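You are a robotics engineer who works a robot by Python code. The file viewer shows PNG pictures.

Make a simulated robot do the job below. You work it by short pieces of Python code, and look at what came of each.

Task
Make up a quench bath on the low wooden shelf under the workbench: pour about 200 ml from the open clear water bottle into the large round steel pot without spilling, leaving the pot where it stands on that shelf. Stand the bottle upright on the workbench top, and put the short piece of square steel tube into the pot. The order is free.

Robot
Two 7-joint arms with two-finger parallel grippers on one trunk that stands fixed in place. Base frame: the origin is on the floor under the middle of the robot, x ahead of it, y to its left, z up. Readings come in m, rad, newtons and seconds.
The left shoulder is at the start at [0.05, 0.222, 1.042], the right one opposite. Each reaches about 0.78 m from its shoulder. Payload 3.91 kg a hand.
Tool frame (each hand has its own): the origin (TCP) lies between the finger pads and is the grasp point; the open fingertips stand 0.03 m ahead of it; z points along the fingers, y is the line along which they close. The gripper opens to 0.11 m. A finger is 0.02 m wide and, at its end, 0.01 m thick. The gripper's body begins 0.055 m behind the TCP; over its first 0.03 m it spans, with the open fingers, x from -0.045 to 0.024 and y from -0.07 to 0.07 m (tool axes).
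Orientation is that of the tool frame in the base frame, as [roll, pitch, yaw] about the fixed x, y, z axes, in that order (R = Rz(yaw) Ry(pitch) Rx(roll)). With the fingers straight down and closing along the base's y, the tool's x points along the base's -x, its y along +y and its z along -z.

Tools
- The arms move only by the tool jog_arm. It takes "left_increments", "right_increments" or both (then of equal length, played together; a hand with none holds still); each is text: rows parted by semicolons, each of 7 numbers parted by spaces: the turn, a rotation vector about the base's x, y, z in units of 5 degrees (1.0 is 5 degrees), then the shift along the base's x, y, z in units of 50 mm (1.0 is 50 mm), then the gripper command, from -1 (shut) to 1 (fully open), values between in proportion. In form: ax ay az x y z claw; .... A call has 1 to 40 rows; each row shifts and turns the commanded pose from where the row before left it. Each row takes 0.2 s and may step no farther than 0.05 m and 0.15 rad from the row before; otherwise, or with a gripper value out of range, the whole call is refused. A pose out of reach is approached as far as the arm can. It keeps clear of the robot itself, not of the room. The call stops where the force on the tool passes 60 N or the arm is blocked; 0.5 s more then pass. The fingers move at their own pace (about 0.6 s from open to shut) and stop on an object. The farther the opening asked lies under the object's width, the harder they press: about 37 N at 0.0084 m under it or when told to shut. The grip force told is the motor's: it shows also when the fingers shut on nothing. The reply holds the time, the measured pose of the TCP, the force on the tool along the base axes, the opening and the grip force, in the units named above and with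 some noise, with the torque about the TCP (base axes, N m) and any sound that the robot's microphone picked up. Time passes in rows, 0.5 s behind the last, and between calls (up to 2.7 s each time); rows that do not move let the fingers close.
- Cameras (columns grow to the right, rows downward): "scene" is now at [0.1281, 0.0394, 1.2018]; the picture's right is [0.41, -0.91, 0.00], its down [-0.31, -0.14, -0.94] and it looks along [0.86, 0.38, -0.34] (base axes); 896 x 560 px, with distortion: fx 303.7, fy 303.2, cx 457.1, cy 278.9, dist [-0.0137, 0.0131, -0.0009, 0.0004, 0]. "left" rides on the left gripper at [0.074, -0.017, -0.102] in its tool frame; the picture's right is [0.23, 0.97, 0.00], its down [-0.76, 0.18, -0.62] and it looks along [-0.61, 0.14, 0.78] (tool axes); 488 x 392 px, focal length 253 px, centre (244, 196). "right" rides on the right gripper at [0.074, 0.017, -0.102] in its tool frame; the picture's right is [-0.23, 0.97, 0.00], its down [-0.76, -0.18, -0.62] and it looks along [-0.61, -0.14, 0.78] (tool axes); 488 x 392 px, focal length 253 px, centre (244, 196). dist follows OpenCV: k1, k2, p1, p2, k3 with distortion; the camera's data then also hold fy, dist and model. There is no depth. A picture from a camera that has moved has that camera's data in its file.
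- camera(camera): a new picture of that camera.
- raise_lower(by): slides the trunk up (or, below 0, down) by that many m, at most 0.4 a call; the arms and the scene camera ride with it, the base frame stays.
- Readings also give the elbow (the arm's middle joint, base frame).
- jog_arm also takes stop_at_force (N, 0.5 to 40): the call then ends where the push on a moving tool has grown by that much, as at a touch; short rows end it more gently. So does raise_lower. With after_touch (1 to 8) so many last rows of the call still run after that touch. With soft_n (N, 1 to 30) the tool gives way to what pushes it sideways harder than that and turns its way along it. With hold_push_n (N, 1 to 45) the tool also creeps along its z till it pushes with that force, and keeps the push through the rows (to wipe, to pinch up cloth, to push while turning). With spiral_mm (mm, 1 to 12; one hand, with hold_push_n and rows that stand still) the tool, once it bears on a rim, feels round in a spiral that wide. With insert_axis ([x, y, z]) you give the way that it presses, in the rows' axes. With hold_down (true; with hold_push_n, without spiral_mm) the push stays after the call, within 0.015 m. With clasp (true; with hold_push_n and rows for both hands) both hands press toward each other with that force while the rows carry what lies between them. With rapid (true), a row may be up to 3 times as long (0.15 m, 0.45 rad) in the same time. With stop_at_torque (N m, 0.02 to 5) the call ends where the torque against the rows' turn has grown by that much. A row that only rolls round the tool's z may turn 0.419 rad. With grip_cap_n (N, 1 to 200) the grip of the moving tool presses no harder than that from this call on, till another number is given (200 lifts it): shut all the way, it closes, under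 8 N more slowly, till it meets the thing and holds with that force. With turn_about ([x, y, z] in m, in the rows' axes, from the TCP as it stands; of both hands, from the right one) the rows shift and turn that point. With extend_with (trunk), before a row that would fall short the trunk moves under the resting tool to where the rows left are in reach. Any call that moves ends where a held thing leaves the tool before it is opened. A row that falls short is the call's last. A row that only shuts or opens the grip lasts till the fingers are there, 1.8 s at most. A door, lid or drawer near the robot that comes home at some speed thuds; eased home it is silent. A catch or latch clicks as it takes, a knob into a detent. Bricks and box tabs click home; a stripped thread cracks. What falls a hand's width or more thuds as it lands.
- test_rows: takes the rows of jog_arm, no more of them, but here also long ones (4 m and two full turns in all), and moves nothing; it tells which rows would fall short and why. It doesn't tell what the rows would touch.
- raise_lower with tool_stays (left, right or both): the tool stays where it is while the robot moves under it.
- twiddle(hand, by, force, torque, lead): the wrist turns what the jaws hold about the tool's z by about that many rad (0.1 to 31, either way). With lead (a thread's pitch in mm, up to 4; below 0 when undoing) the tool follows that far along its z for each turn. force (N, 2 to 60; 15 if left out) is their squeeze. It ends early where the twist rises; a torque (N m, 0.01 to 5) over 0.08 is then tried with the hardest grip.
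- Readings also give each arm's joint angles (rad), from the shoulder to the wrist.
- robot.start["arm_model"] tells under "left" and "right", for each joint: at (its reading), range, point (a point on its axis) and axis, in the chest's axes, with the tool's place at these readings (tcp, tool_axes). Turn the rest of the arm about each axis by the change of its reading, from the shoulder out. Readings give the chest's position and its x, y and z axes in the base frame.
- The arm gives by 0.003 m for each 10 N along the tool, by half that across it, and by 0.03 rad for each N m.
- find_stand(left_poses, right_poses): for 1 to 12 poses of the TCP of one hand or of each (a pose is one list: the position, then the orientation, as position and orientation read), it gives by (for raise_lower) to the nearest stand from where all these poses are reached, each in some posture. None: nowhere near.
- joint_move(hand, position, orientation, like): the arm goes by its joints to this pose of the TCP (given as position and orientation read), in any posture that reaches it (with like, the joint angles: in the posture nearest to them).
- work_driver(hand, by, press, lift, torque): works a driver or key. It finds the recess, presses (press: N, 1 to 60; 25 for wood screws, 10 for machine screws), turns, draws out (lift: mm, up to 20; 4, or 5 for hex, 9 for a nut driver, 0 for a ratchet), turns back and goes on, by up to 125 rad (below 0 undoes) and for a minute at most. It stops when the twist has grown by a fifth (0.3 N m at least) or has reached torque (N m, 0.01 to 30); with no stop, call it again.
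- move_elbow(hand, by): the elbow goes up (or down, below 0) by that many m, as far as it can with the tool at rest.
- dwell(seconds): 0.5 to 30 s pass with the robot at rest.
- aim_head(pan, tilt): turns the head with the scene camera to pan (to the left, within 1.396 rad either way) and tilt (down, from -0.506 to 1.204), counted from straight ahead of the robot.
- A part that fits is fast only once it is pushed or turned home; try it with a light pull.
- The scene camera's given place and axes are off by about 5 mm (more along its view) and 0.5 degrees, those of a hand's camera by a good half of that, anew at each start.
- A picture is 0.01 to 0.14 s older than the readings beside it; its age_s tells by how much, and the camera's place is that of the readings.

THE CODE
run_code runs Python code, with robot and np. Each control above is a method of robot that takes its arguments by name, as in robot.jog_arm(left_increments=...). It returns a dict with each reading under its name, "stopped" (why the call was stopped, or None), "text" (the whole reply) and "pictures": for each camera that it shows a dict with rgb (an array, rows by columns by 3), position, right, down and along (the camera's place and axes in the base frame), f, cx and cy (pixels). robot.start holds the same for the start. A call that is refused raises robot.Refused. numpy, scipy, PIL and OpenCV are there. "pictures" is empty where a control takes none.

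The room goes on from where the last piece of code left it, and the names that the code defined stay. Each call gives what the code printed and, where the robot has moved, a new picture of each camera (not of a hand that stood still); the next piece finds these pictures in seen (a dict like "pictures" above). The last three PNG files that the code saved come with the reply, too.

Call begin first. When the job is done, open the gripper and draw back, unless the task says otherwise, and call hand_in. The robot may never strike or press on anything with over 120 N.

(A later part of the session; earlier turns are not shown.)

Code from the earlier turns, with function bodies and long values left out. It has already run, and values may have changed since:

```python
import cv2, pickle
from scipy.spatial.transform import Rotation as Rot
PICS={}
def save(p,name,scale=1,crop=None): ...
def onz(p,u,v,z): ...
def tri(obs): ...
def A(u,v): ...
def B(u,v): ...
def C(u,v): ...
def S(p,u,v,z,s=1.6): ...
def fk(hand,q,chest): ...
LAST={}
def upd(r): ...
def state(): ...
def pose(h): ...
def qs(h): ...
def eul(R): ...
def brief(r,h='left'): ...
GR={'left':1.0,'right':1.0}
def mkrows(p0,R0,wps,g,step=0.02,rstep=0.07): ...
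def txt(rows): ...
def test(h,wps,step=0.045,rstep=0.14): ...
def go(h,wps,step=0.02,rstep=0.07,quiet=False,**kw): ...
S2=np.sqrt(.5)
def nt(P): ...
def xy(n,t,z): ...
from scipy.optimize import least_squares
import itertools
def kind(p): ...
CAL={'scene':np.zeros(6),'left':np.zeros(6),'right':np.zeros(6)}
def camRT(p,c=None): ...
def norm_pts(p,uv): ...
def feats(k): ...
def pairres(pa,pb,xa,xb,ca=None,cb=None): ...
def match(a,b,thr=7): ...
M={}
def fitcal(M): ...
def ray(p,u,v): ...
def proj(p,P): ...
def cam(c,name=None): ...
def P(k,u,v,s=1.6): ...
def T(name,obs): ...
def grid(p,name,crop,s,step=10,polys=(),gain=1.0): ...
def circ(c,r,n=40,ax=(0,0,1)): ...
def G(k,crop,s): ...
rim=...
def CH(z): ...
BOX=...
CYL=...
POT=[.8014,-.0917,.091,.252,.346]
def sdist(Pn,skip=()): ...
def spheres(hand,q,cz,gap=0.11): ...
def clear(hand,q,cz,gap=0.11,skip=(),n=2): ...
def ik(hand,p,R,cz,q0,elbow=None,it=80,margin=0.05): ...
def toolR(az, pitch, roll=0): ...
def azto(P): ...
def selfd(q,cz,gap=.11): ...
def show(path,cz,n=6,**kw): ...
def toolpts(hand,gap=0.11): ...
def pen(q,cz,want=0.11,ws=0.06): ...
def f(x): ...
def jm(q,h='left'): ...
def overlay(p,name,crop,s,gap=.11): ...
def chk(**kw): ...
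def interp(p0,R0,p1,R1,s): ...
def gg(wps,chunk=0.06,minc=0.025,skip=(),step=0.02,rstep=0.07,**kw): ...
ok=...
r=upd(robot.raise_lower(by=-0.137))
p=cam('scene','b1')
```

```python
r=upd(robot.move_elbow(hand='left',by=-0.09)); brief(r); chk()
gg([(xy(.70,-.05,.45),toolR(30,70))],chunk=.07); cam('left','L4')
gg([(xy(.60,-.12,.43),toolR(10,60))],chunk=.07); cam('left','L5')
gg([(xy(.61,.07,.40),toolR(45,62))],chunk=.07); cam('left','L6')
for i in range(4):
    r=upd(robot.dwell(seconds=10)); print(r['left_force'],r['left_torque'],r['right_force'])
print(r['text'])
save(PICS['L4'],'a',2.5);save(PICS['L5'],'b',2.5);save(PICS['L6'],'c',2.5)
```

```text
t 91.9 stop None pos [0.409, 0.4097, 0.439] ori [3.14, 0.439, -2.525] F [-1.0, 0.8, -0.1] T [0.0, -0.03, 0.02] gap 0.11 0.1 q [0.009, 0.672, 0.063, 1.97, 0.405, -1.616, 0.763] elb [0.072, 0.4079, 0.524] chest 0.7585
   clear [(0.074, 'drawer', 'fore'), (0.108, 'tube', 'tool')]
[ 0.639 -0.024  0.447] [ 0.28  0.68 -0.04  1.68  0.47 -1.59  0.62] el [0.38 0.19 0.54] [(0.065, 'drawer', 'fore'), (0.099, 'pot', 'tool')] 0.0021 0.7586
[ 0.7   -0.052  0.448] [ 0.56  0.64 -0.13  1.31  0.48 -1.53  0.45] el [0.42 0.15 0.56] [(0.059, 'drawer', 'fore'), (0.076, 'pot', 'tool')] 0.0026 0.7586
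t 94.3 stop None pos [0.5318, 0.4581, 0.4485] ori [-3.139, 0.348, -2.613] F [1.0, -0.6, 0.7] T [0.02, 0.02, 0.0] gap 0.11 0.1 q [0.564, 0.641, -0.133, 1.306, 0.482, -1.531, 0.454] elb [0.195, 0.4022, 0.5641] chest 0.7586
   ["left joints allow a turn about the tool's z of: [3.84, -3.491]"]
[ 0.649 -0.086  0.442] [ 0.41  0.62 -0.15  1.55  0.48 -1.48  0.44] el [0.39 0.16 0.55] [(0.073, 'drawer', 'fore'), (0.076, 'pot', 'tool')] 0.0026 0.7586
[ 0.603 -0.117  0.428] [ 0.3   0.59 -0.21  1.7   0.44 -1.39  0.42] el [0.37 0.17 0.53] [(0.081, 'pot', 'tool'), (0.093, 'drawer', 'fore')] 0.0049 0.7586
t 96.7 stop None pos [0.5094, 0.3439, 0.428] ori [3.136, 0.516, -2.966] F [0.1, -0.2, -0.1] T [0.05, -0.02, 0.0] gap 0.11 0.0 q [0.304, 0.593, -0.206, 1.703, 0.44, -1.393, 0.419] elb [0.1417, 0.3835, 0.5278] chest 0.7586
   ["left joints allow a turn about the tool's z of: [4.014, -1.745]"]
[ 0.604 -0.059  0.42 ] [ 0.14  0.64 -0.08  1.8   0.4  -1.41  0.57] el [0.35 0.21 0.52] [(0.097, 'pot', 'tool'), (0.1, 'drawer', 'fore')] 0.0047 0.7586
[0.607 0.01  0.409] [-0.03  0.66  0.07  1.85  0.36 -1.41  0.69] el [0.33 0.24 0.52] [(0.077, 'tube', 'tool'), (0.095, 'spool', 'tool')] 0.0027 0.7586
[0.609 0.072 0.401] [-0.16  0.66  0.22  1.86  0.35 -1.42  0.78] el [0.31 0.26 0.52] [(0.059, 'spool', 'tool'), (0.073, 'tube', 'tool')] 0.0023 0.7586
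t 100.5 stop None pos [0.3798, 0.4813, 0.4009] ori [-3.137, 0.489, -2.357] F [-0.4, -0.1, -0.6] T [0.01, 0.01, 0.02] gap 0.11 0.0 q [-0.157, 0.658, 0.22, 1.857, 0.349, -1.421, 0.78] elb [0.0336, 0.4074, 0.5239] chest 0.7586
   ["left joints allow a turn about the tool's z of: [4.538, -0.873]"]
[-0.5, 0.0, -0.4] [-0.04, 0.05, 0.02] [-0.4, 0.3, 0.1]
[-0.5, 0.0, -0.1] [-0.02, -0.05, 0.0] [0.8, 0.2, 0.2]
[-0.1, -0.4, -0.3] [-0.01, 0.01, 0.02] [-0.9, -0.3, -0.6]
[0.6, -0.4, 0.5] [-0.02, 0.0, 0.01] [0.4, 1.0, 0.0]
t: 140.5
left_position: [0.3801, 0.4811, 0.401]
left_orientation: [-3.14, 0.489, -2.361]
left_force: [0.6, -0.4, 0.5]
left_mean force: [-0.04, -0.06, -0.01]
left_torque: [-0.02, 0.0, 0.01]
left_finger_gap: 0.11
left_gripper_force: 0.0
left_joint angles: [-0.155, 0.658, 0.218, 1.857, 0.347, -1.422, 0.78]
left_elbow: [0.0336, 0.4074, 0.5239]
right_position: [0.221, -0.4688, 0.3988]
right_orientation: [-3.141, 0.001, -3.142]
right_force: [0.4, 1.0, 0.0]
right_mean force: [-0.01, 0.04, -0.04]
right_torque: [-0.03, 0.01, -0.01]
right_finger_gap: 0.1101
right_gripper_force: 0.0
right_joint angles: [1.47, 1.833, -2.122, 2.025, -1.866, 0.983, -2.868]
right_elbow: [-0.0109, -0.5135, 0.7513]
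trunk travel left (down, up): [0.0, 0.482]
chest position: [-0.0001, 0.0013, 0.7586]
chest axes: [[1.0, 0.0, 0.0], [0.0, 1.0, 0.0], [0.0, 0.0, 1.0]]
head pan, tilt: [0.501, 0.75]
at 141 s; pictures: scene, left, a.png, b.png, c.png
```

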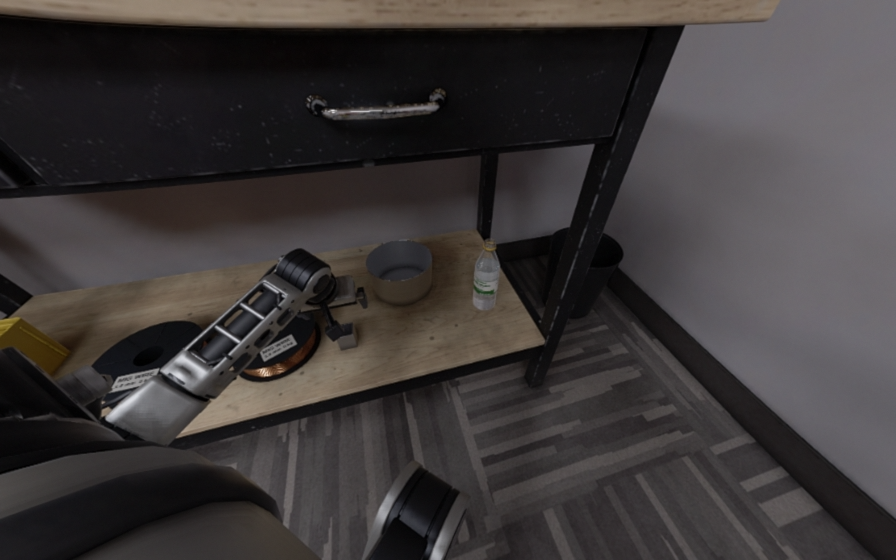

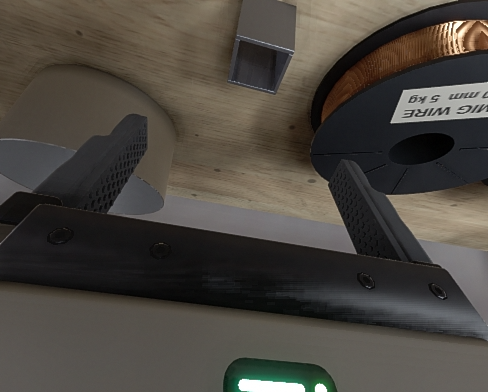

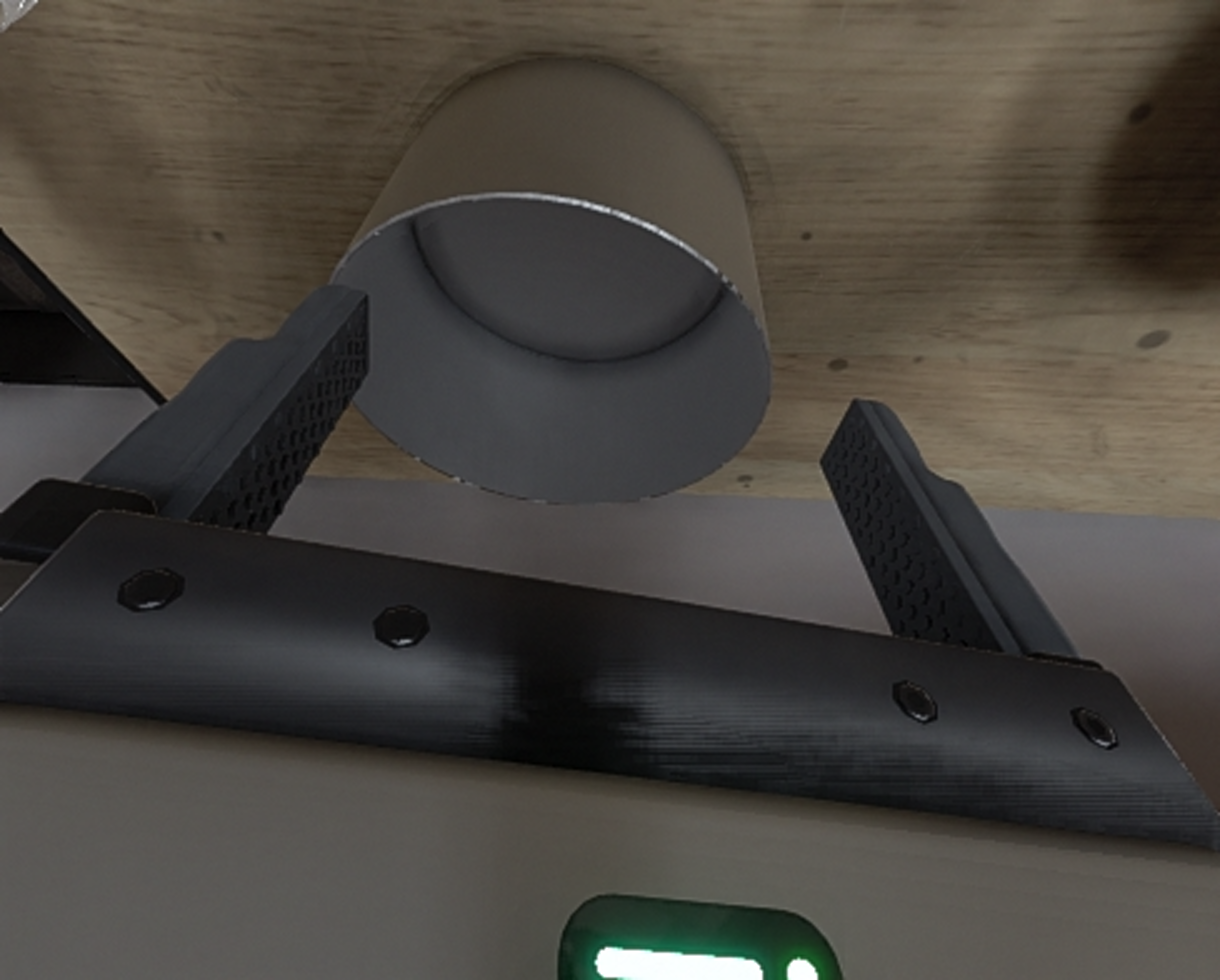

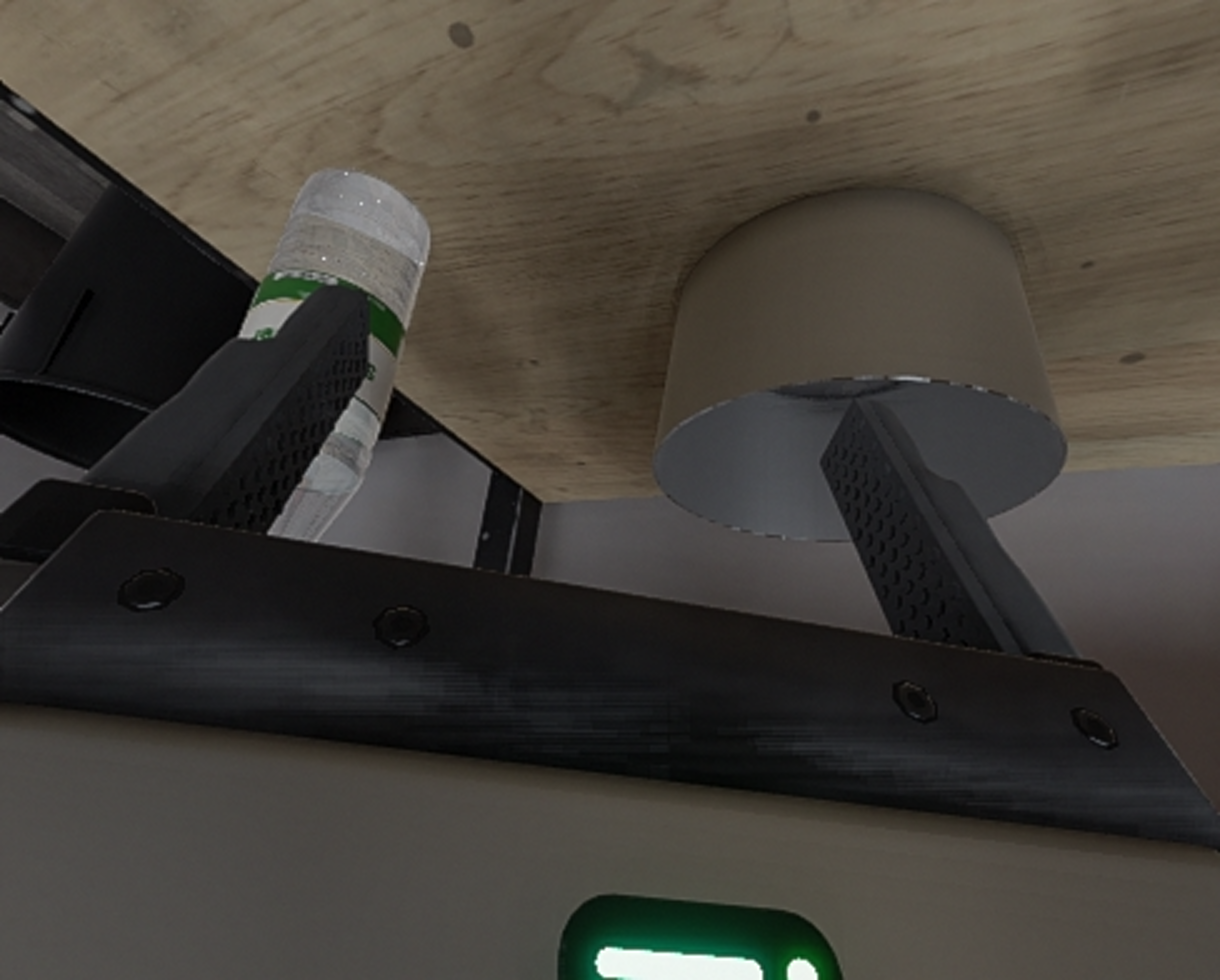

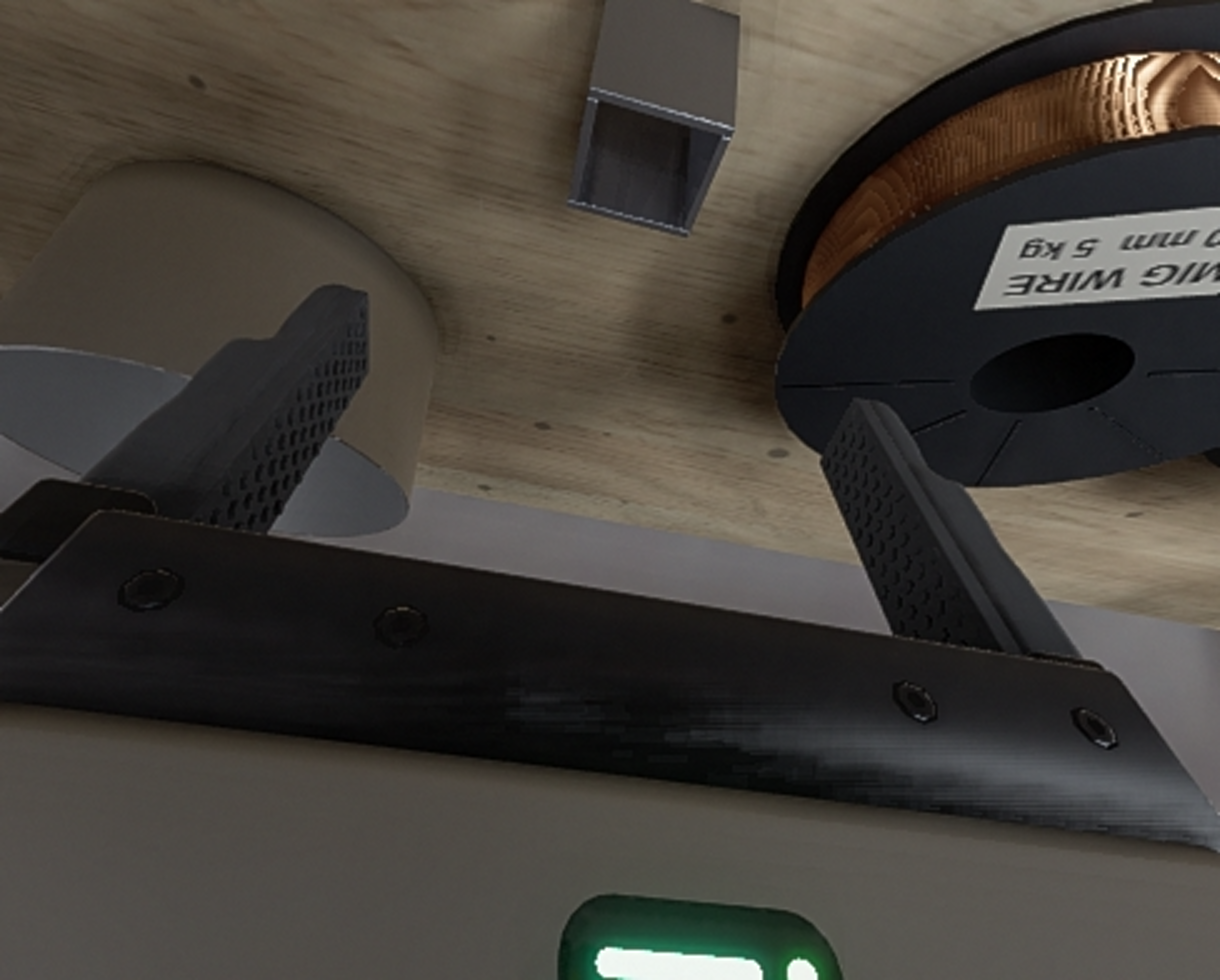

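```python
def match(a,b,thr=3):
    ua,da,xa=feats(a);ub,db,xb=feats(b)
    ms=cv2.BFMatcher().knnMatch(da,db,k=2); g=np.array([(m.queryIdx,m.trainIdx) for m,n in ms if m.distance<0.75*n.distance]).reshape(-1,2)
    if len(g)==0: return None
    A_,B_=xa[g[:,0]],xb[g[:,1]]
    e,sa,sb,X=pairres(PICS[a],PICS[b],A_,B_)
    ok=(abs(e)<thr)&(sa>0.15)&(sb>0.15)&(sa<3)&(X[:,2]<1.0)&(np.hypot(X[:,0],X[:,1])>0.45)&(np.linalg.norm(ua[g[:,0]]-ub[g[:,1]],axis=1)>3)
    return A_[ok],B_[ok]
Ls=['L1','L2','L3','L4','L5','L6']
for a,b in list(itertools.combinations(Ls,2))+[(x,y) for x in Ls for y in ['b1','l3','l1']]+[('b1',y) for y in ['l1','l3','s5','h2']]:
    m=match(a,b,6)
    if m is not None and len(m[0])>=8: M[(a,b)]=m; print(a,b,len(m[0]),end='; ')
fitcal(M)
L3=lambda u,v:P('L3',u,v,2.5); L4=lambda u,v:P('L4',u,v,2.5); L5=lambda u,v:P('L5',u,v,2.5); L6=lambda u,v:P('L6',u,v,2.5)
a=G('l3',(360,225),8); b=G('l1',(200,250),6)
c1=T('t front right',[L3(800,151),L6(590,91),a(222,812)])
c2=T('t front left',[L3(917,163),L6(735,130),a(114,824)])
c3=T('t back left',[L3(869,250),L6(688,237),a(113,735)])
c4=T('t back right',[L3(770,240),L6(568,205),a(222,722)])
T('t base left',[L3(901,74),L6(741,16),a(133,900)])
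T('knot',[L3(459,190),L5(813,116),L6(197,82)])
T('knot',[L3(697,441),L4(838,364),L5(1132,358),L6(542,426),a(203,354)])
rim=[L4(520,192),L4(350,250),L4(720,272),L4(771,370),L4(590,504),L4(420,459),L4(720,468),L5(654,462),L5(880,376),L5(1067,450),L5(780,538),L5(720,400),L3(612,500),L3(510,549),L3(400,400),L6(410,505),L6(340,536),L6(30,346)]+rim
def f(x): return [np.linalg.norm(onz(*o,x[2])[:2]-x[:2])-x[3] for o in rim]
s=least_squares(f,[.63,.5,.35,.09],loss='soft_l1',f_scale=.001); print(s.x,nt(s.x[:3]),np.round(s.fun,4))
```

```text
L1 L2 11; L1 L3 10; L1 L4 16; L1 L5 30; L2 L3 36; L2 L5 8; L3 L4 18; L3 L5 25; L3 L6 66; b1 l1 180; b1 l3 266; b1 s5 152; b1 h2 101; before 0.14054114163898992
after 0.1429149200586452 [[ 0.0126  0.0091 -0.0065 -0.0009 -0.0023  0.0056]
 [-0.0043  0.0027 -0.0011 -0.0043 -0.0006 -0.0015]
 [ 0.0013  0.0074 -0.0054 -0.0017  0.0028 -0.0042]]
t front right [0.394  0.4631 0.2978] nt [0.606  0.0489 0.2978] [0.0023 0.0017 0.0039]
t front left [0.3694 0.4966 0.2894] nt [0.6124 0.09   0.2894] [0.0012 0.0015 0.0022]
t back left [0.3993 0.5275 0.2852] nt [0.6553 0.0907 0.2852] [0.0014 0.0019 0.0016]
t back right [0.4224 0.491  0.2955] nt [0.6459 0.0485 0.2955] [0.0016 0.0018 0.0034]
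t base left [0.3677 0.4952 0.2415] nt [0.6102 0.0901 0.2415] [0.0019 0.0023 0.0041]
knot [0.5381 0.4121 0.2514] nt [ 0.6718 -0.0891  0.2514] [0.001  0.0007 0.001 ]
knot [0.5826 0.6629 0.2464] nt [0.8807 0.0568 0.2464] [0.0025 0.0002 0.0024 0.0022 0.0031]
[0.6317 0.4998 0.3461 0.0912] [ 0.8001 -0.0933  0.3461] [ 0.0016  0.0027 -0.0006 -0.0014  0.0002  0.0014 -0.0005  0.0006  0.0025  0.0016  0.0021  0.0042 -0.0022 -0.0054  0.0015 -0.0021 -0.0001  0.0013  0.0018
  0.0031 -0.0008 -0.0031 -0.0006 -0.0027 -0.0033 -0.0014  0.0023 -0.0011 -0.0019 -0.0006 -0.0007  0.0017  0.0015 -0.0012 -0.0018  0.0004  0.0005]
at 141 s; pictures: none, as the robot has not moved
```

```python
def ortho(p,z,n0=.49,n1=1.0,t0=-.40,t1=.2,res=.001):
    nn,tt=np.meshgrid(np.arange(n1,n0,-res),np.arange(t1,t0,-res),indexing='ij')
    W=np.stack([(nn-tt)*S2,(nn+tt)*S2,np.full(nn.shape,z)],-1)
    uv=proj(p,W.reshape(-1,3)).reshape(nn.shape+(2,)).astype(np.float32)
    R,t=camRT(p); ok=((W-t)@R[:,2]>0.05)&(uv[...,0]>1)&(uv[...,1]>1)&(uv[...,0]<p['rgb'].shape[1]-2)&(uv[...,1]<p['rgb'].shape[0]-2)
    im=cv2.remap(p['rgb'],uv[...,0],uv[...,1],cv2.INTER_CUBIC); im[~ok]=0
    return im,uv,ok
def hp(im):
    g=np.log(cv2.cvtColor(im,cv2.COLOR_RGB2GRAY).astype(np.float32)+5); return cv2.GaussianBlur(g,(0,0),1.5)-cv2.GaussianBlur(g,(0,0),8)
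def wood(im):
    f=cv2.GaussianBlur(im,(0,0),1).astype(float); return (f[...,0]>f[...,2]*1.17)&(f[...,0]>45)&(f[...,0]<f[...,2]*1.9)
O={k:ortho(PICS[k],.252) for k in ['L2','L3','L4','L5','L6','b1','l3','l1']}
PM=[]
for ka,kb in itertools.combinations(O,2):
    if kind(PICS[ka])=='scene' and kind(PICS[kb])=='scene' and 0: continue
    ia,ua,oa=O[ka]; ib,ub,ob=O[kb]; ha,hb=hp(ia),hp(ib); m=oa&ob&wood(ia)&wood(ib); cnt=0
    for i in range(30,ha.shape[0]-30,15):
        for j in range(30,ha.shape[1]-30,15):
            if not m[i-24:i+25,j-24:j+25].all(): continue
            c=cv2.matchTemplate(hb[i-26:i+27,j-26:j+27],ha[i-16:i+17,j-16:j+17],cv2.TM_CCOEFF_NORMED); y,x=np.unravel_index(c.argmax(),c.shape)
            if c.max()<0.8 or not(0<y<20 and 0<x<20): continue
            cx_=c[y,x-1]-2*c[y,x]+c[y,x+1]; cy_=c[y-1,x]-2*c[y,x]+c[y+1,x]
            if cx_>-0.02: continue
            dx=(c[y,x-1]-c[y,x+1])/2/cx_; dy=(c[y-1,x]-c[y+1,x])/2/cy_
            uvb=[cv2.getRectSubPix(np.ascontiguousarray(ub[...,k]),(1,1),(float(j+x-10+dx),float(i+y-10+dy)))[0,0] for k in (0,1)]
            PM.append((ka,kb,ua[i,j].copy(),np.array(uvb))); cnt+=1
    if cnt: print(ka,kb,cnt,end='; ')
GM={}
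for ka,kb,u1,u2 in PM: GM.setdefault((ka,kb),[]).append(np.r_[norm_pts(PICS[ka],u1)[0],norm_pts(PICS[kb],u2)[0]])
GM={k:np.array(v) for k,v in GM.items()}
def planept(p,x,c,z):
    R,t=camRT(p,c); d=x@R.T; return (t+d*((z-t[2])/d[:,2])[:,None])[:,:2]
def f(x):
    c={'scene':x[:6],'left':x[6:12],'right':x[12:18]}
    o=[pairres(PICS[a],PICS[b],*m,c[kind(PICS[a])],c[kind(PICS[b])])[0] for (a,b),m in M.items()]
    o2=[((planept(PICS[a],g[:,:3],c[kind(PICS[a])],x[18])-planept(PICS[b],g[:,3:],c[kind(PICS[b])],x[18]))*1000).ravel() for (a,b),g in GM.items()]
    f.last=np.concatenate(o2)
    return np.concatenate(o+o2+[np.repeat(x[:18]/np.array([.009]*3+[.005]*3+([.005]*3+[.003]*3)*2)*.4,9)])
x0=np.r_[CAL['scene'],CAL['left'],CAL['right'],.252]; f(x0); print('\nbefore',np.median(abs(f.last)))
s=least_squares(f,x0,loss='soft_l1',f_scale=.5,x_scale=.005); f(s.x); print('after',np.median(abs(f.last)),s.x[:18].reshape(3,6),s.x[18])
CAL.update(scene=s.x[:6],left=s.x[6:12],right=s.x[12:18])
c1=T('t front right',[L3(800,151),L6(590,91),a(222,812)])
c2=T('t front left',[L3(917,163),L6(735,130),a(114,824)])
c3=T('t back left',[L3(869,250),L6(688,237),a(113,735)])
c4=T('t back right',[L3(770,240),L6(568,205),a(222,722)])
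for o in [L3(901,74),L3(797,64),L6(741,16)]: print(nt(onz(*o,s.x[18])))
for o in [L3(800,151),L6(590,91),L3(917,163),L6(735,130),L3(869,250),L6(688,237),L3(770,240),L6(568,205)]: print(nt(onz(*o,s.x[18]+.045)),nt(onz(*o,s.x[18]+.05)))
```

```text
L2 L3 82; L2 L5 95; L2 L6 18; L2 b1 5; L2 l3 2; L3 L4 94; L3 L5 101; L3 L6 105; L3 b1 42; L3 l3 69; L3 l1 112; L4 L5 60; L4 L6 79; L4 b1 7; L4 l3 22; L4 l1 57; L5 L6 21; L5 b1 42; L5 l3 49; L5 l1 61; L6 b1 2; L6 l3 38; L6 l1 71; b1 l3 197; b1 l1 210; l3 l1 275; 
before 1.1556377310216748
after 0.4286583161243751 [[ 0.0128  0.0093 -0.0063 -0.001  -0.0024  0.0054]
 [-0.0056  0.003  -0.0021 -0.0007  0.0013  0.001 ]
 [ 0.0008  0.0076 -0.0053 -0.0018  0.0033 -0.0044]] 0.2472473267353327
t front right [0.395  0.4684 0.2944] nt [0.6105 0.0519 0.2944] [0.0007 0.0007 0.0014]
t front left [0.3665 0.4939 0.2983] nt [0.6084 0.09   0.2983] [0.0002 0.0007 0.0006]
t back left [0.3949 0.5229 0.2953] nt [0.649  0.0905 0.2953] [0.0006 0.0005 0.0003]
t back right [0.4217 0.4938 0.2964] nt [0.6473 0.051  0.2964] [0.0004 0.0002 0.0005]
[0.6086 0.0904 0.2472]
[0.6087 0.0514 0.2472]
[0.6087 0.0911 0.2472]
[0.6121 0.0518 0.2922] [0.6088 0.0505 0.2972]
[0.6125 0.0513 0.2922] [0.609  0.0514 0.2972]
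[0.6123 0.0925 0.2922] [0.6089 0.0903 0.2972]
[0.6123 0.0921 0.2922] [0.6088 0.0909 0.2972]
[0.6508 0.0915 0.2922] [0.6465 0.0893 0.2972]
[0.6524 0.0916 0.2922] [0.6477 0.0904 0.2972]
[0.6508 0.0516 0.2922] [0.6465 0.0504 0.2972]
[0.6514 0.0508 0.2922] [0.6468 0.0509 0.2972]
at 141 s; pictures: none, as the robot has not moved
```

```python
ZS=0.248
def f(x): return [np.linalg.norm(onz(*o,x[2])[:2]-x[:2])-x[3] for o in rim]
s=least_squares(f,[.63,.5,.35,.09],loss='soft_l1',f_scale=.001); print(s.x,nt(s.x[:3]),np.round(s.fun,4))
pc=nt(s.x[:3]); POT[:]=[pc[0],pc[1],s.x[3],ZS,pc[2]]
BOX['shelf'][1][2]=0.249
p0,R0=pose('left')
for nme,o in [('plateL',L6(100,512)),('plateR',L6(1115,675)),('plate back',L6(0,700))]:
    c,d=ray(*o); c=R0.T@(c-p0); d=R0.T@d; print(nme,c+d*(-0.055-c[2])/d[2],c+d*(0.024-c[0])/d[0])
for nme,o,y in [('tipL',L6(368,293),-.055),('tipL2',L6(368,370),-.055),('tipR',L6(858,399),.055),('tipR2',L6(821,461),.055)]:
    c,d=ray(*o); c=R0.T@(c-p0); d=R0.T@d; print(nme,c+d*(y-c[1])/d[1],c+d*(0.03-c[2])/d[2])
def dense_tool(gap):
    L=[]
    for s_ in (-1,1):
        for z in np.linspace(-.055,.03,30):
            for x in (-.0105,0,.0105):
                for y in (gap/2,gap/2+(.01 if z>0 else .016)): L.append([x,s_*y,z,0])
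    for y in np.linspace(-.052,.052,27):
        for z in np.linspace(-.055,-.10,16): L+= [[.024,y,z,0],[-.045,y,z,0]]
        for x in np.linspace(-.045,.024,15): L.append([x,y,-.055,0])
    for z in (-.12,-.14,-.16,-.19): L.append([0,0,z,.04])
    L.append([.083,-.018,-.114,.026])
    return np.array(L)
DT=dense_tool(0.054)
def potclear(p,R,Tt=DT):
    Pn=nt(p+Tt[:,:3]@R.T); return float((sdist(Pn)['pot']-Tt[:,3]).min())
PC=xy(POT[0],POT[1],0); azp=azto(PC); u=np.array([np.cos(np.radians(azp)),np.sin(np.radians(azp)),0]); print(azp)
cz=LAST['chest position'][2]
for drop in (0,.005,.01):
  for pit in (50,55,60,65,70):
    R=toolR(azp,pit); best=None
    for back in np.arange(0.0,0.06,.002):
        ctr=PC-u*back; ctr[2]=ZS+.003+.05+drop   # top centre of the tube
        tip=ctr+[0,0,-.016]+u*.003; p=tip-R[:,2]*.03
        dW=np.linalg.norm(p-R[:,2]*.19-[.05,.2235,cz])
        if dW<0.584:
            c=potclear(p,R)
            if best is None or c>best[0]: best=(round(c,4),round(back,3),round(dW,4),np.round(p,3))
    print(drop,pit,best)
```

```text
[0.6306 0.5011 0.3479 0.0912] [ 0.8002 -0.0916  0.3479] [-0.0005 -0.0006 -0.0007 -0.0002  0.0012 -0.0003  0.0014 -0.0014  0.0007  0.0013  0.0025  0.0018  0.     -0.0046  0.0003  0.0011  0.0006 -0.     -0.0002
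  0.0016  0.001  -0.0018 -0.0005 -0.0007 -0.0058 -0.001  -0.     -0.0012  0.0003 -0.0007  0.0011 -0.     -0.0012  0.0002  0.0006  0.0008 -0.0006]
plateL [ 0.0215 -0.058  -0.055 ] [ 0.024  -0.0561 -0.0573]
plateR [ 0.0218  0.0549 -0.055 ] [ 0.024   0.0516 -0.057 ]
plate back [-0.0156 -0.0784 -0.055 ] [ 0.024  -0.0516 -0.0759]
tipL [ 0.0139 -0.055   0.0202] [ 0.0093 -0.0579  0.03  ]
tipL2 [-0.0033 -0.055   0.0201] [-0.0094 -0.0579  0.03  ]
tipR [0.01   0.055  0.0295] [0.0098 0.0553 0.03  ]
tipR2 [-0.0094  0.055   0.0306] [-0.009   0.0546  0.03  ]
25.63145823676951
0 50 (0.0003, np.float64(0.026), np.float64(0.568), array([0.593, 0.483, 0.308]))
0 55 (0.0006, np.float64(0.042), np.float64(0.5612), array([0.58 , 0.477, 0.31 ]))
0 60 (0.0011, np.float64(0.032), np.float64(0.5786), array([0.591, 0.482, 0.311]))
0 65 (0.0036, np.float64(0.038), np.float64(0.584), array([0.588, 0.48 , 0.312]))
0 70 (0.0004, np.float64(0.054), np.float64(0.5821), array([0.575, 0.475, 0.313]))
0.005 50 (0.0003, np.float64(0.026), np.float64(0.5654), array([0.593, 0.483, 0.313]))
0.005 55 (0.0009, np.float64(0.028), np.float64(0.5706), array([0.593, 0.483, 0.315]))
0.005 60 (0.0039, np.float64(0.032), np.float64(0.5761), array([0.591, 0.482, 0.316]))
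0.005 65 (0.0072, np.float64(0.036), np.float64(0.5834), array([0.589, 0.481, 0.317]))
0.005 70 (0.0013, np.float64(0.05), np.float64(0.5834), array([0.579, 0.476, 0.318]))
0.01 50 (0.0008, np.float64(0.002), np.float64(0.5833), array([0.614, 0.493, 0.318]))
0.01 55 (0.0037, np.float64(0.028), np.float64(0.5681), array([0.593, 0.483, 0.32 ]))
0.01 60 (0.0087, np.float64(0.028), np.float64(0.5772), array([0.595, 0.484, 0.321]))
0.01 65 (0.0105, np.float64(0.034), np.float64(0.5829), array([0.591, 0.482, 0.322]))
0.01 70 (0.0041, np.float64(0.048), np.float64(0.583), array([0.581, 0.477, 0.323]))
at 141 s; pictures: none, as the robot has not moved
```

```python
def claw(gap): return 2*gap/0.11-1
def grip(gap,h='left',n=4,**kw):
    GR[h]=float(np.clip(claw(gap),-1,1)); r=upd(robot.jog_arm(**{h+'_increments':txt([[0]*6+[GR[h]]]*n)},**kw)); brief(r,h); return r
def settle(p,R,h='left',n=2,tol=0.0008):
    for i in range(n):
        p0,R0=pose(h)
        if np.linalg.norm(p0-p)<tol and Rot.from_matrix(R@R0.T).magnitude()<0.005: break
        go(h,[(p,R)],step=.005,quiet=True)
    print('at',nt(pose(h)[0]),'err',pose(h)[0]-p,Rot.from_matrix(R@pose(h)[1].T).magnitude())
grip(0.068)
Rt=toolR(45,63); pt=xy(.6293,.0707,.284)-Rt[:,2]*.03; print(nt(pt))
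gg([(pt+[0,0,.035],Rt)],skip=('tube',),minc=.015,step=.012)
settle(pt+[0,0,.035],Rt)
p=cam('left','L7'); save(p,'a',2.5)
```

```text
t 141.9 stop None pos [0.3818, 0.4803, 0.3976] ori [-3.14, 0.489, -2.355] F [-0.3, -0.1, -0.2] T [-0.01, -0.01, -0.03] gap 0.0681 0.1 q [-0.154, 0.654, 0.216, 1.854, 0.342, -1.422, 0.785] elb [0.0326, 0.4062, 0.5249] chest 0.7586
   ["left joints allow a turn about the tool's z of: [4.538, -0.873]"]
[0.6157 0.0707 0.3107]
[0.615 0.069 0.348] [-0.13  0.61  0.16  1.7   0.3  -1.29  0.77] el [0.31 0.25 0.51] [(0.027, 'spool', 'tool'), (0.069, 'shelf', 'tool')] 0.0027 0.7586
t 143.3 stop None pos [0.3857, 0.4839, 0.348] ori [3.138, 0.472, -2.357] F [-0.2, -0.2, -1.0] T [0.0, -0.01, 0.01] gap 0.0681 0.1 q [-0.133, 0.609, 0.159, 1.698, 0.297, -1.286, 0.766] elb [0.0403, 0.3962, 0.5139] chest 0.7586
   ["left joints allow a turn about the tool's z of: [4.538, -0.873]"]
at [0.6157 0.0706 0.346 ] err [ 0.     -0.      0.0003] 0.00593319297409771
at 144 s; pictures: scene, left, a.png
```

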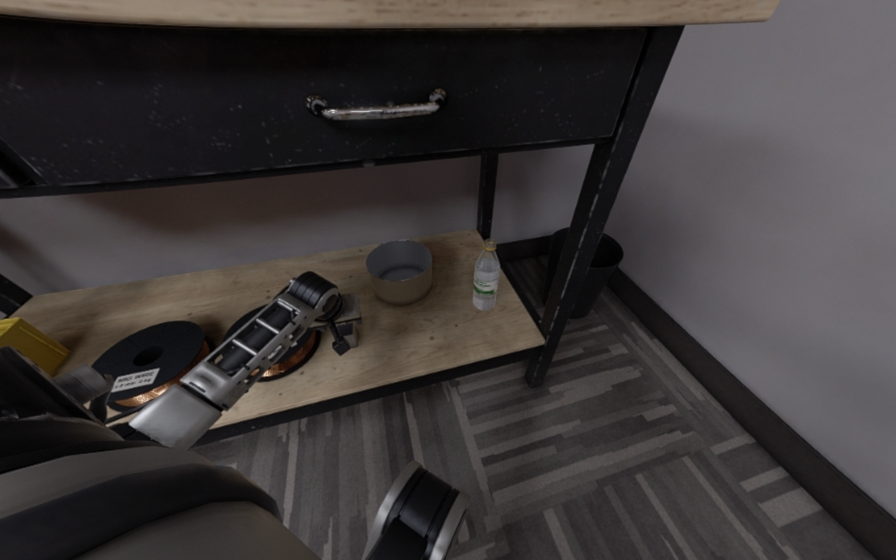

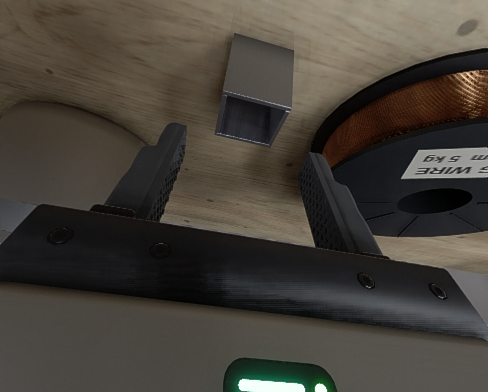

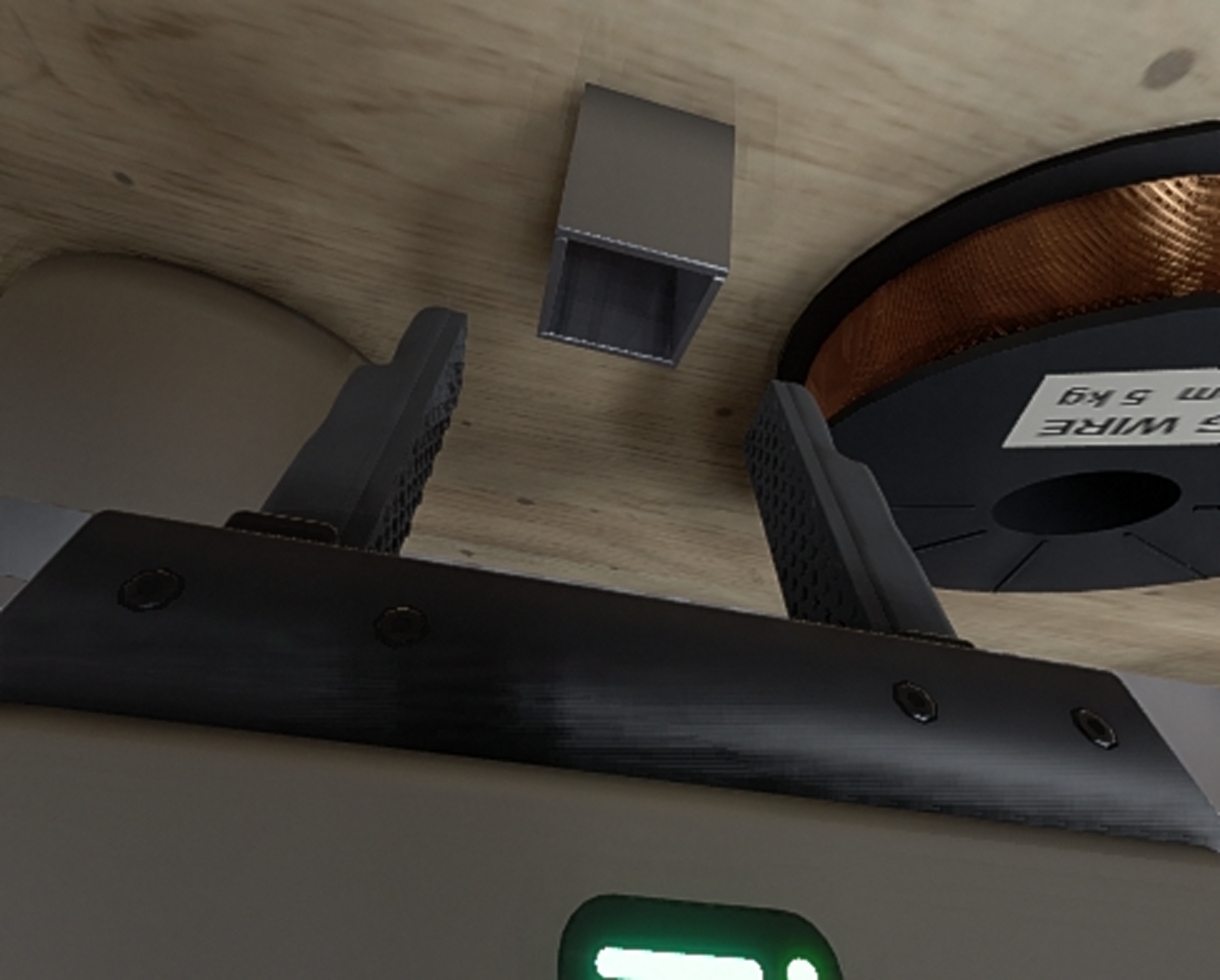

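```python
def go(h,wps,step=0.02,rstep=0.07,quiet=False,still=2,**kw):
    p0,R0=pose(h); rows=mkrows(p0,R0,wps,GR[h],step,rstep)+[[0]*6+[GR[h]]]*still
    for i in range(0,len(rows),40):
        r=upd(robot.jog_arm(**{h+'_increments':txt(rows[i:i+40])},**kw))
        if not quiet or r['stopped']: brief(r,h)
        if r['stopped']: break
    return r
def weigh(s=10):
    r=upd(robot.dwell(seconds=s)); print('mean F',r['left_mean force'],'gap',r['left_finger_gap'],r['left_gripper_force']); return -r['left_mean force'][2]
L7=lambda u,v:P('L7',u,v,2.5)
for o in [L7(558,229),L7(728,270),L7(676,367),L7(539,335)]: print(nt(onz(*o,.298)))
r=go('left',[(pt,Rt)],step=.005,stop_at_force=5)
settle(pt,Rt)
if not r['stopped']:
    r=grip(0,n=7,grip_cap_n=25)
    p=cam('left','L8'); save(p,'a',2.5)
    if 0.033<LAST['left_finger_gap']<0.043:
        go('left',[(pt+[0,0,.02],Rt)],step=.005); weigh(4)
```

```text
[0.607  0.0508 0.298 ]
[0.6067 0.0893 0.298 ]
[0.645  0.0892 0.298 ]
[0.6443 0.0506 0.298 ]
t 146.6 stop None pos [0.3856, 0.4863, 0.3113] ori [3.134, 0.463, -2.36] F [0.6, 0.2, 0.0] T [0.0, 0.03, 0.01] gap 0.0681 0.0 q [-0.117, 0.576, 0.126, 1.581, 0.267, -1.183, 0.754] elb [0.0414, 0.3853, 0.5074] chest 0.7586
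   ["left joints allow a turn about the tool's z of: [4.538, -0.698]"]
at [0.6156 0.0699 0.3108] err [ 0.0005 -0.0006  0.0001] 0.005795185740873842
t 150.6 stop None pos [0.3837, 0.4851, 0.3112] ori [3.14, 0.476, -2.357] F [-0.9, 0.5, 0.3] T [0.0, -0.04, -0.01] gap 0.0398 21.3 q [-0.124, 0.571, 0.127, 1.592, 0.258, -1.176, 0.761] elb [0.0401, 0.3848, 0.5082] chest 0.7586
   ["left joints allow a turn about the tool's z of: [4.538, -0.698]"]
t 151.9 stop None pos [0.3868, 0.4851, 0.3312] ori [3.138, 0.474, -2.357] F [0.5, 0.4, -1.6] T [-0.01, 0.0, 0.03] gap 0.0398 21.4 q [-0.126, 0.59, 0.147, 1.648, 0.278, -1.237, 0.759] elb [0.0392, 0.39, 0.5102] chest 0.7586
   ["left joints allow a turn about the tool's z of: [4.538, -0.698]"]
mean F [0.01, -0.09, -1.72] gap 0.0398 21.5
at 156 s; pictures: scene, left, a.png
```

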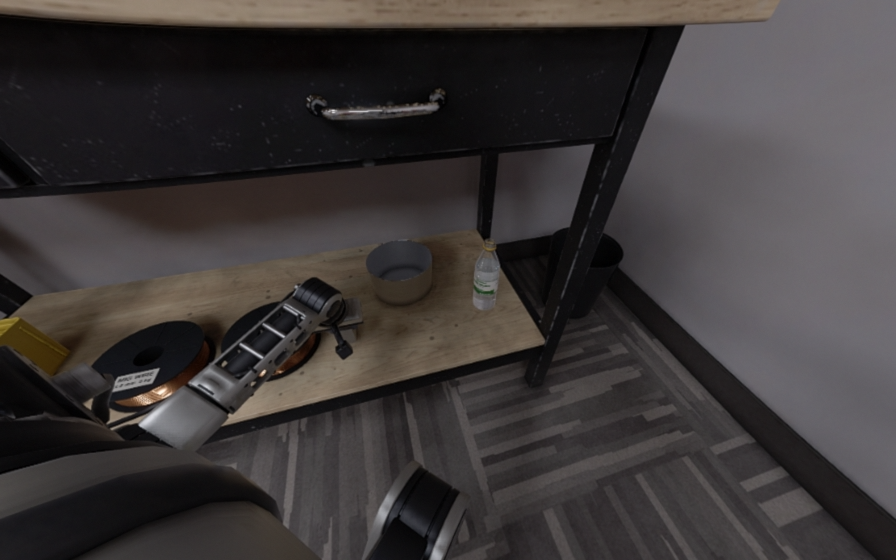

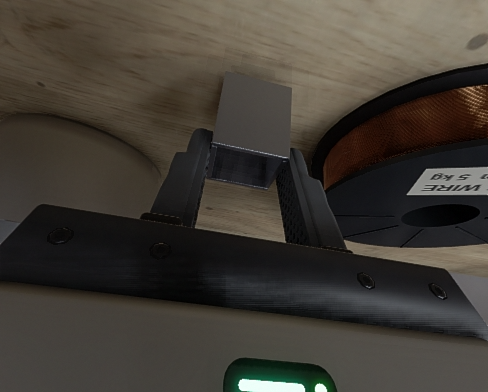

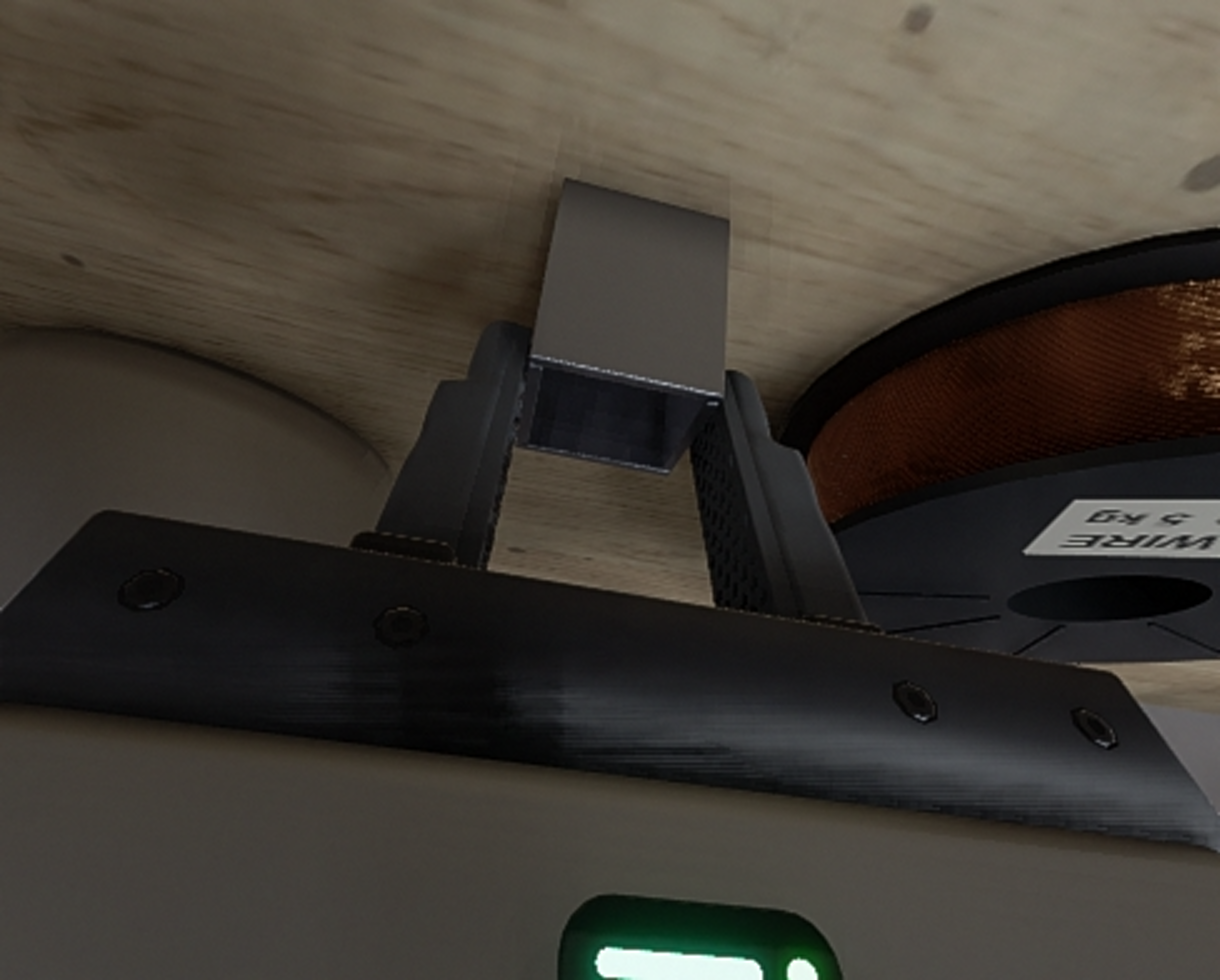

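```python
del CYL['tube']
Rp=toolR(azp,63); pin=PC-u*0.046; pin[2]=0.319
print(potclear(pin,Rp),np.linalg.norm(pin-Rp[:,2]*.19-[.05,.2235,cz]))
above=pin.copy(); above[2]=0.44
print(test('left',[(np.r_[pt[:2],0.44],Rt),(above,Rp),(pin,Rp),(pin-[0,0,.006],Rp)],step=.02)['text'])
gg([(np.r_[pt[:2],0.44],Rt),(above,Rp)],chunk=.08,step=.012,minc=.015)
settle(above,Rp)
p=cam('left','L9'); grid(p,'a',(0,0,488,392),2.5,step=0,polys=[circ(xy(POT[0],POT[1],POT[4]),POT[2],80)],gain=1.4)
```

```text
0.006289326426202811 0.5783665095071898
every row is in reach
[0.616 0.07  0.386] [-0.13  0.66  0.19  1.79  0.35 -1.39  0.77] el [0.32 0.26 0.53] [(0.061, 'spool', 'tool'), (0.107, 'shelf', 'tool')] 0.0008 0.7584
[0.614 0.07  0.439] [-0.11  0.71  0.26  1.91  0.42 -1.54  0.77] el [0.33 0.27 0.53] [(0.078, 'drawer', 'fore'), (0.106, 'spool', 'tool')] 0.0019 0.7584
[0.662 0.022 0.44 ] [ 0.16  0.72  0.08  1.67  0.44 -1.48  0.64] el [0.37 0.22 0.54] [(0.077, 'drawer', 'fore'), (0.088, 'pot', 'tool')] 0.0014 0.7584
[ 0.711 -0.029  0.44 ] [ 0.44  0.67 -0.07  1.37  0.44 -1.4   0.48] el [0.41 0.17 0.55] [(0.061, 'pot', 'tool'), (0.078, 'drawer', 'fore')] 0.0019 0.7584
[ 0.757 -0.074  0.44 ] [ 0.72  0.59 -0.18  1.    0.44 -1.26  0.28] el [0.43 0.11 0.58] [(0.073, 'pot', 'tool'), (0.079, 'drawer', 'fore')] 0.0022 0.7584
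t 164.2 stop None pos [0.588, 0.4831, 0.4398] ori [-3.14, 0.469, -2.693] F [0.4, 0.6, -2.5] T [-0.03, 0.02, 0.01] gap 0.0398 21.0 q [0.719, 0.586, -0.18, 1.002, 0.435, -1.265, 0.284] elb [0.2267, 0.3836, 0.5843] chest 0.7584
   ["left joints allow a turn about the tool's z of: [3.491, -3.491]"]
at [ 0.7563 -0.0757  0.4407] err [-0.0009  0.      0.0007] 0.009464133818521346
at 166 s; pictures: scene, left, a.png
```

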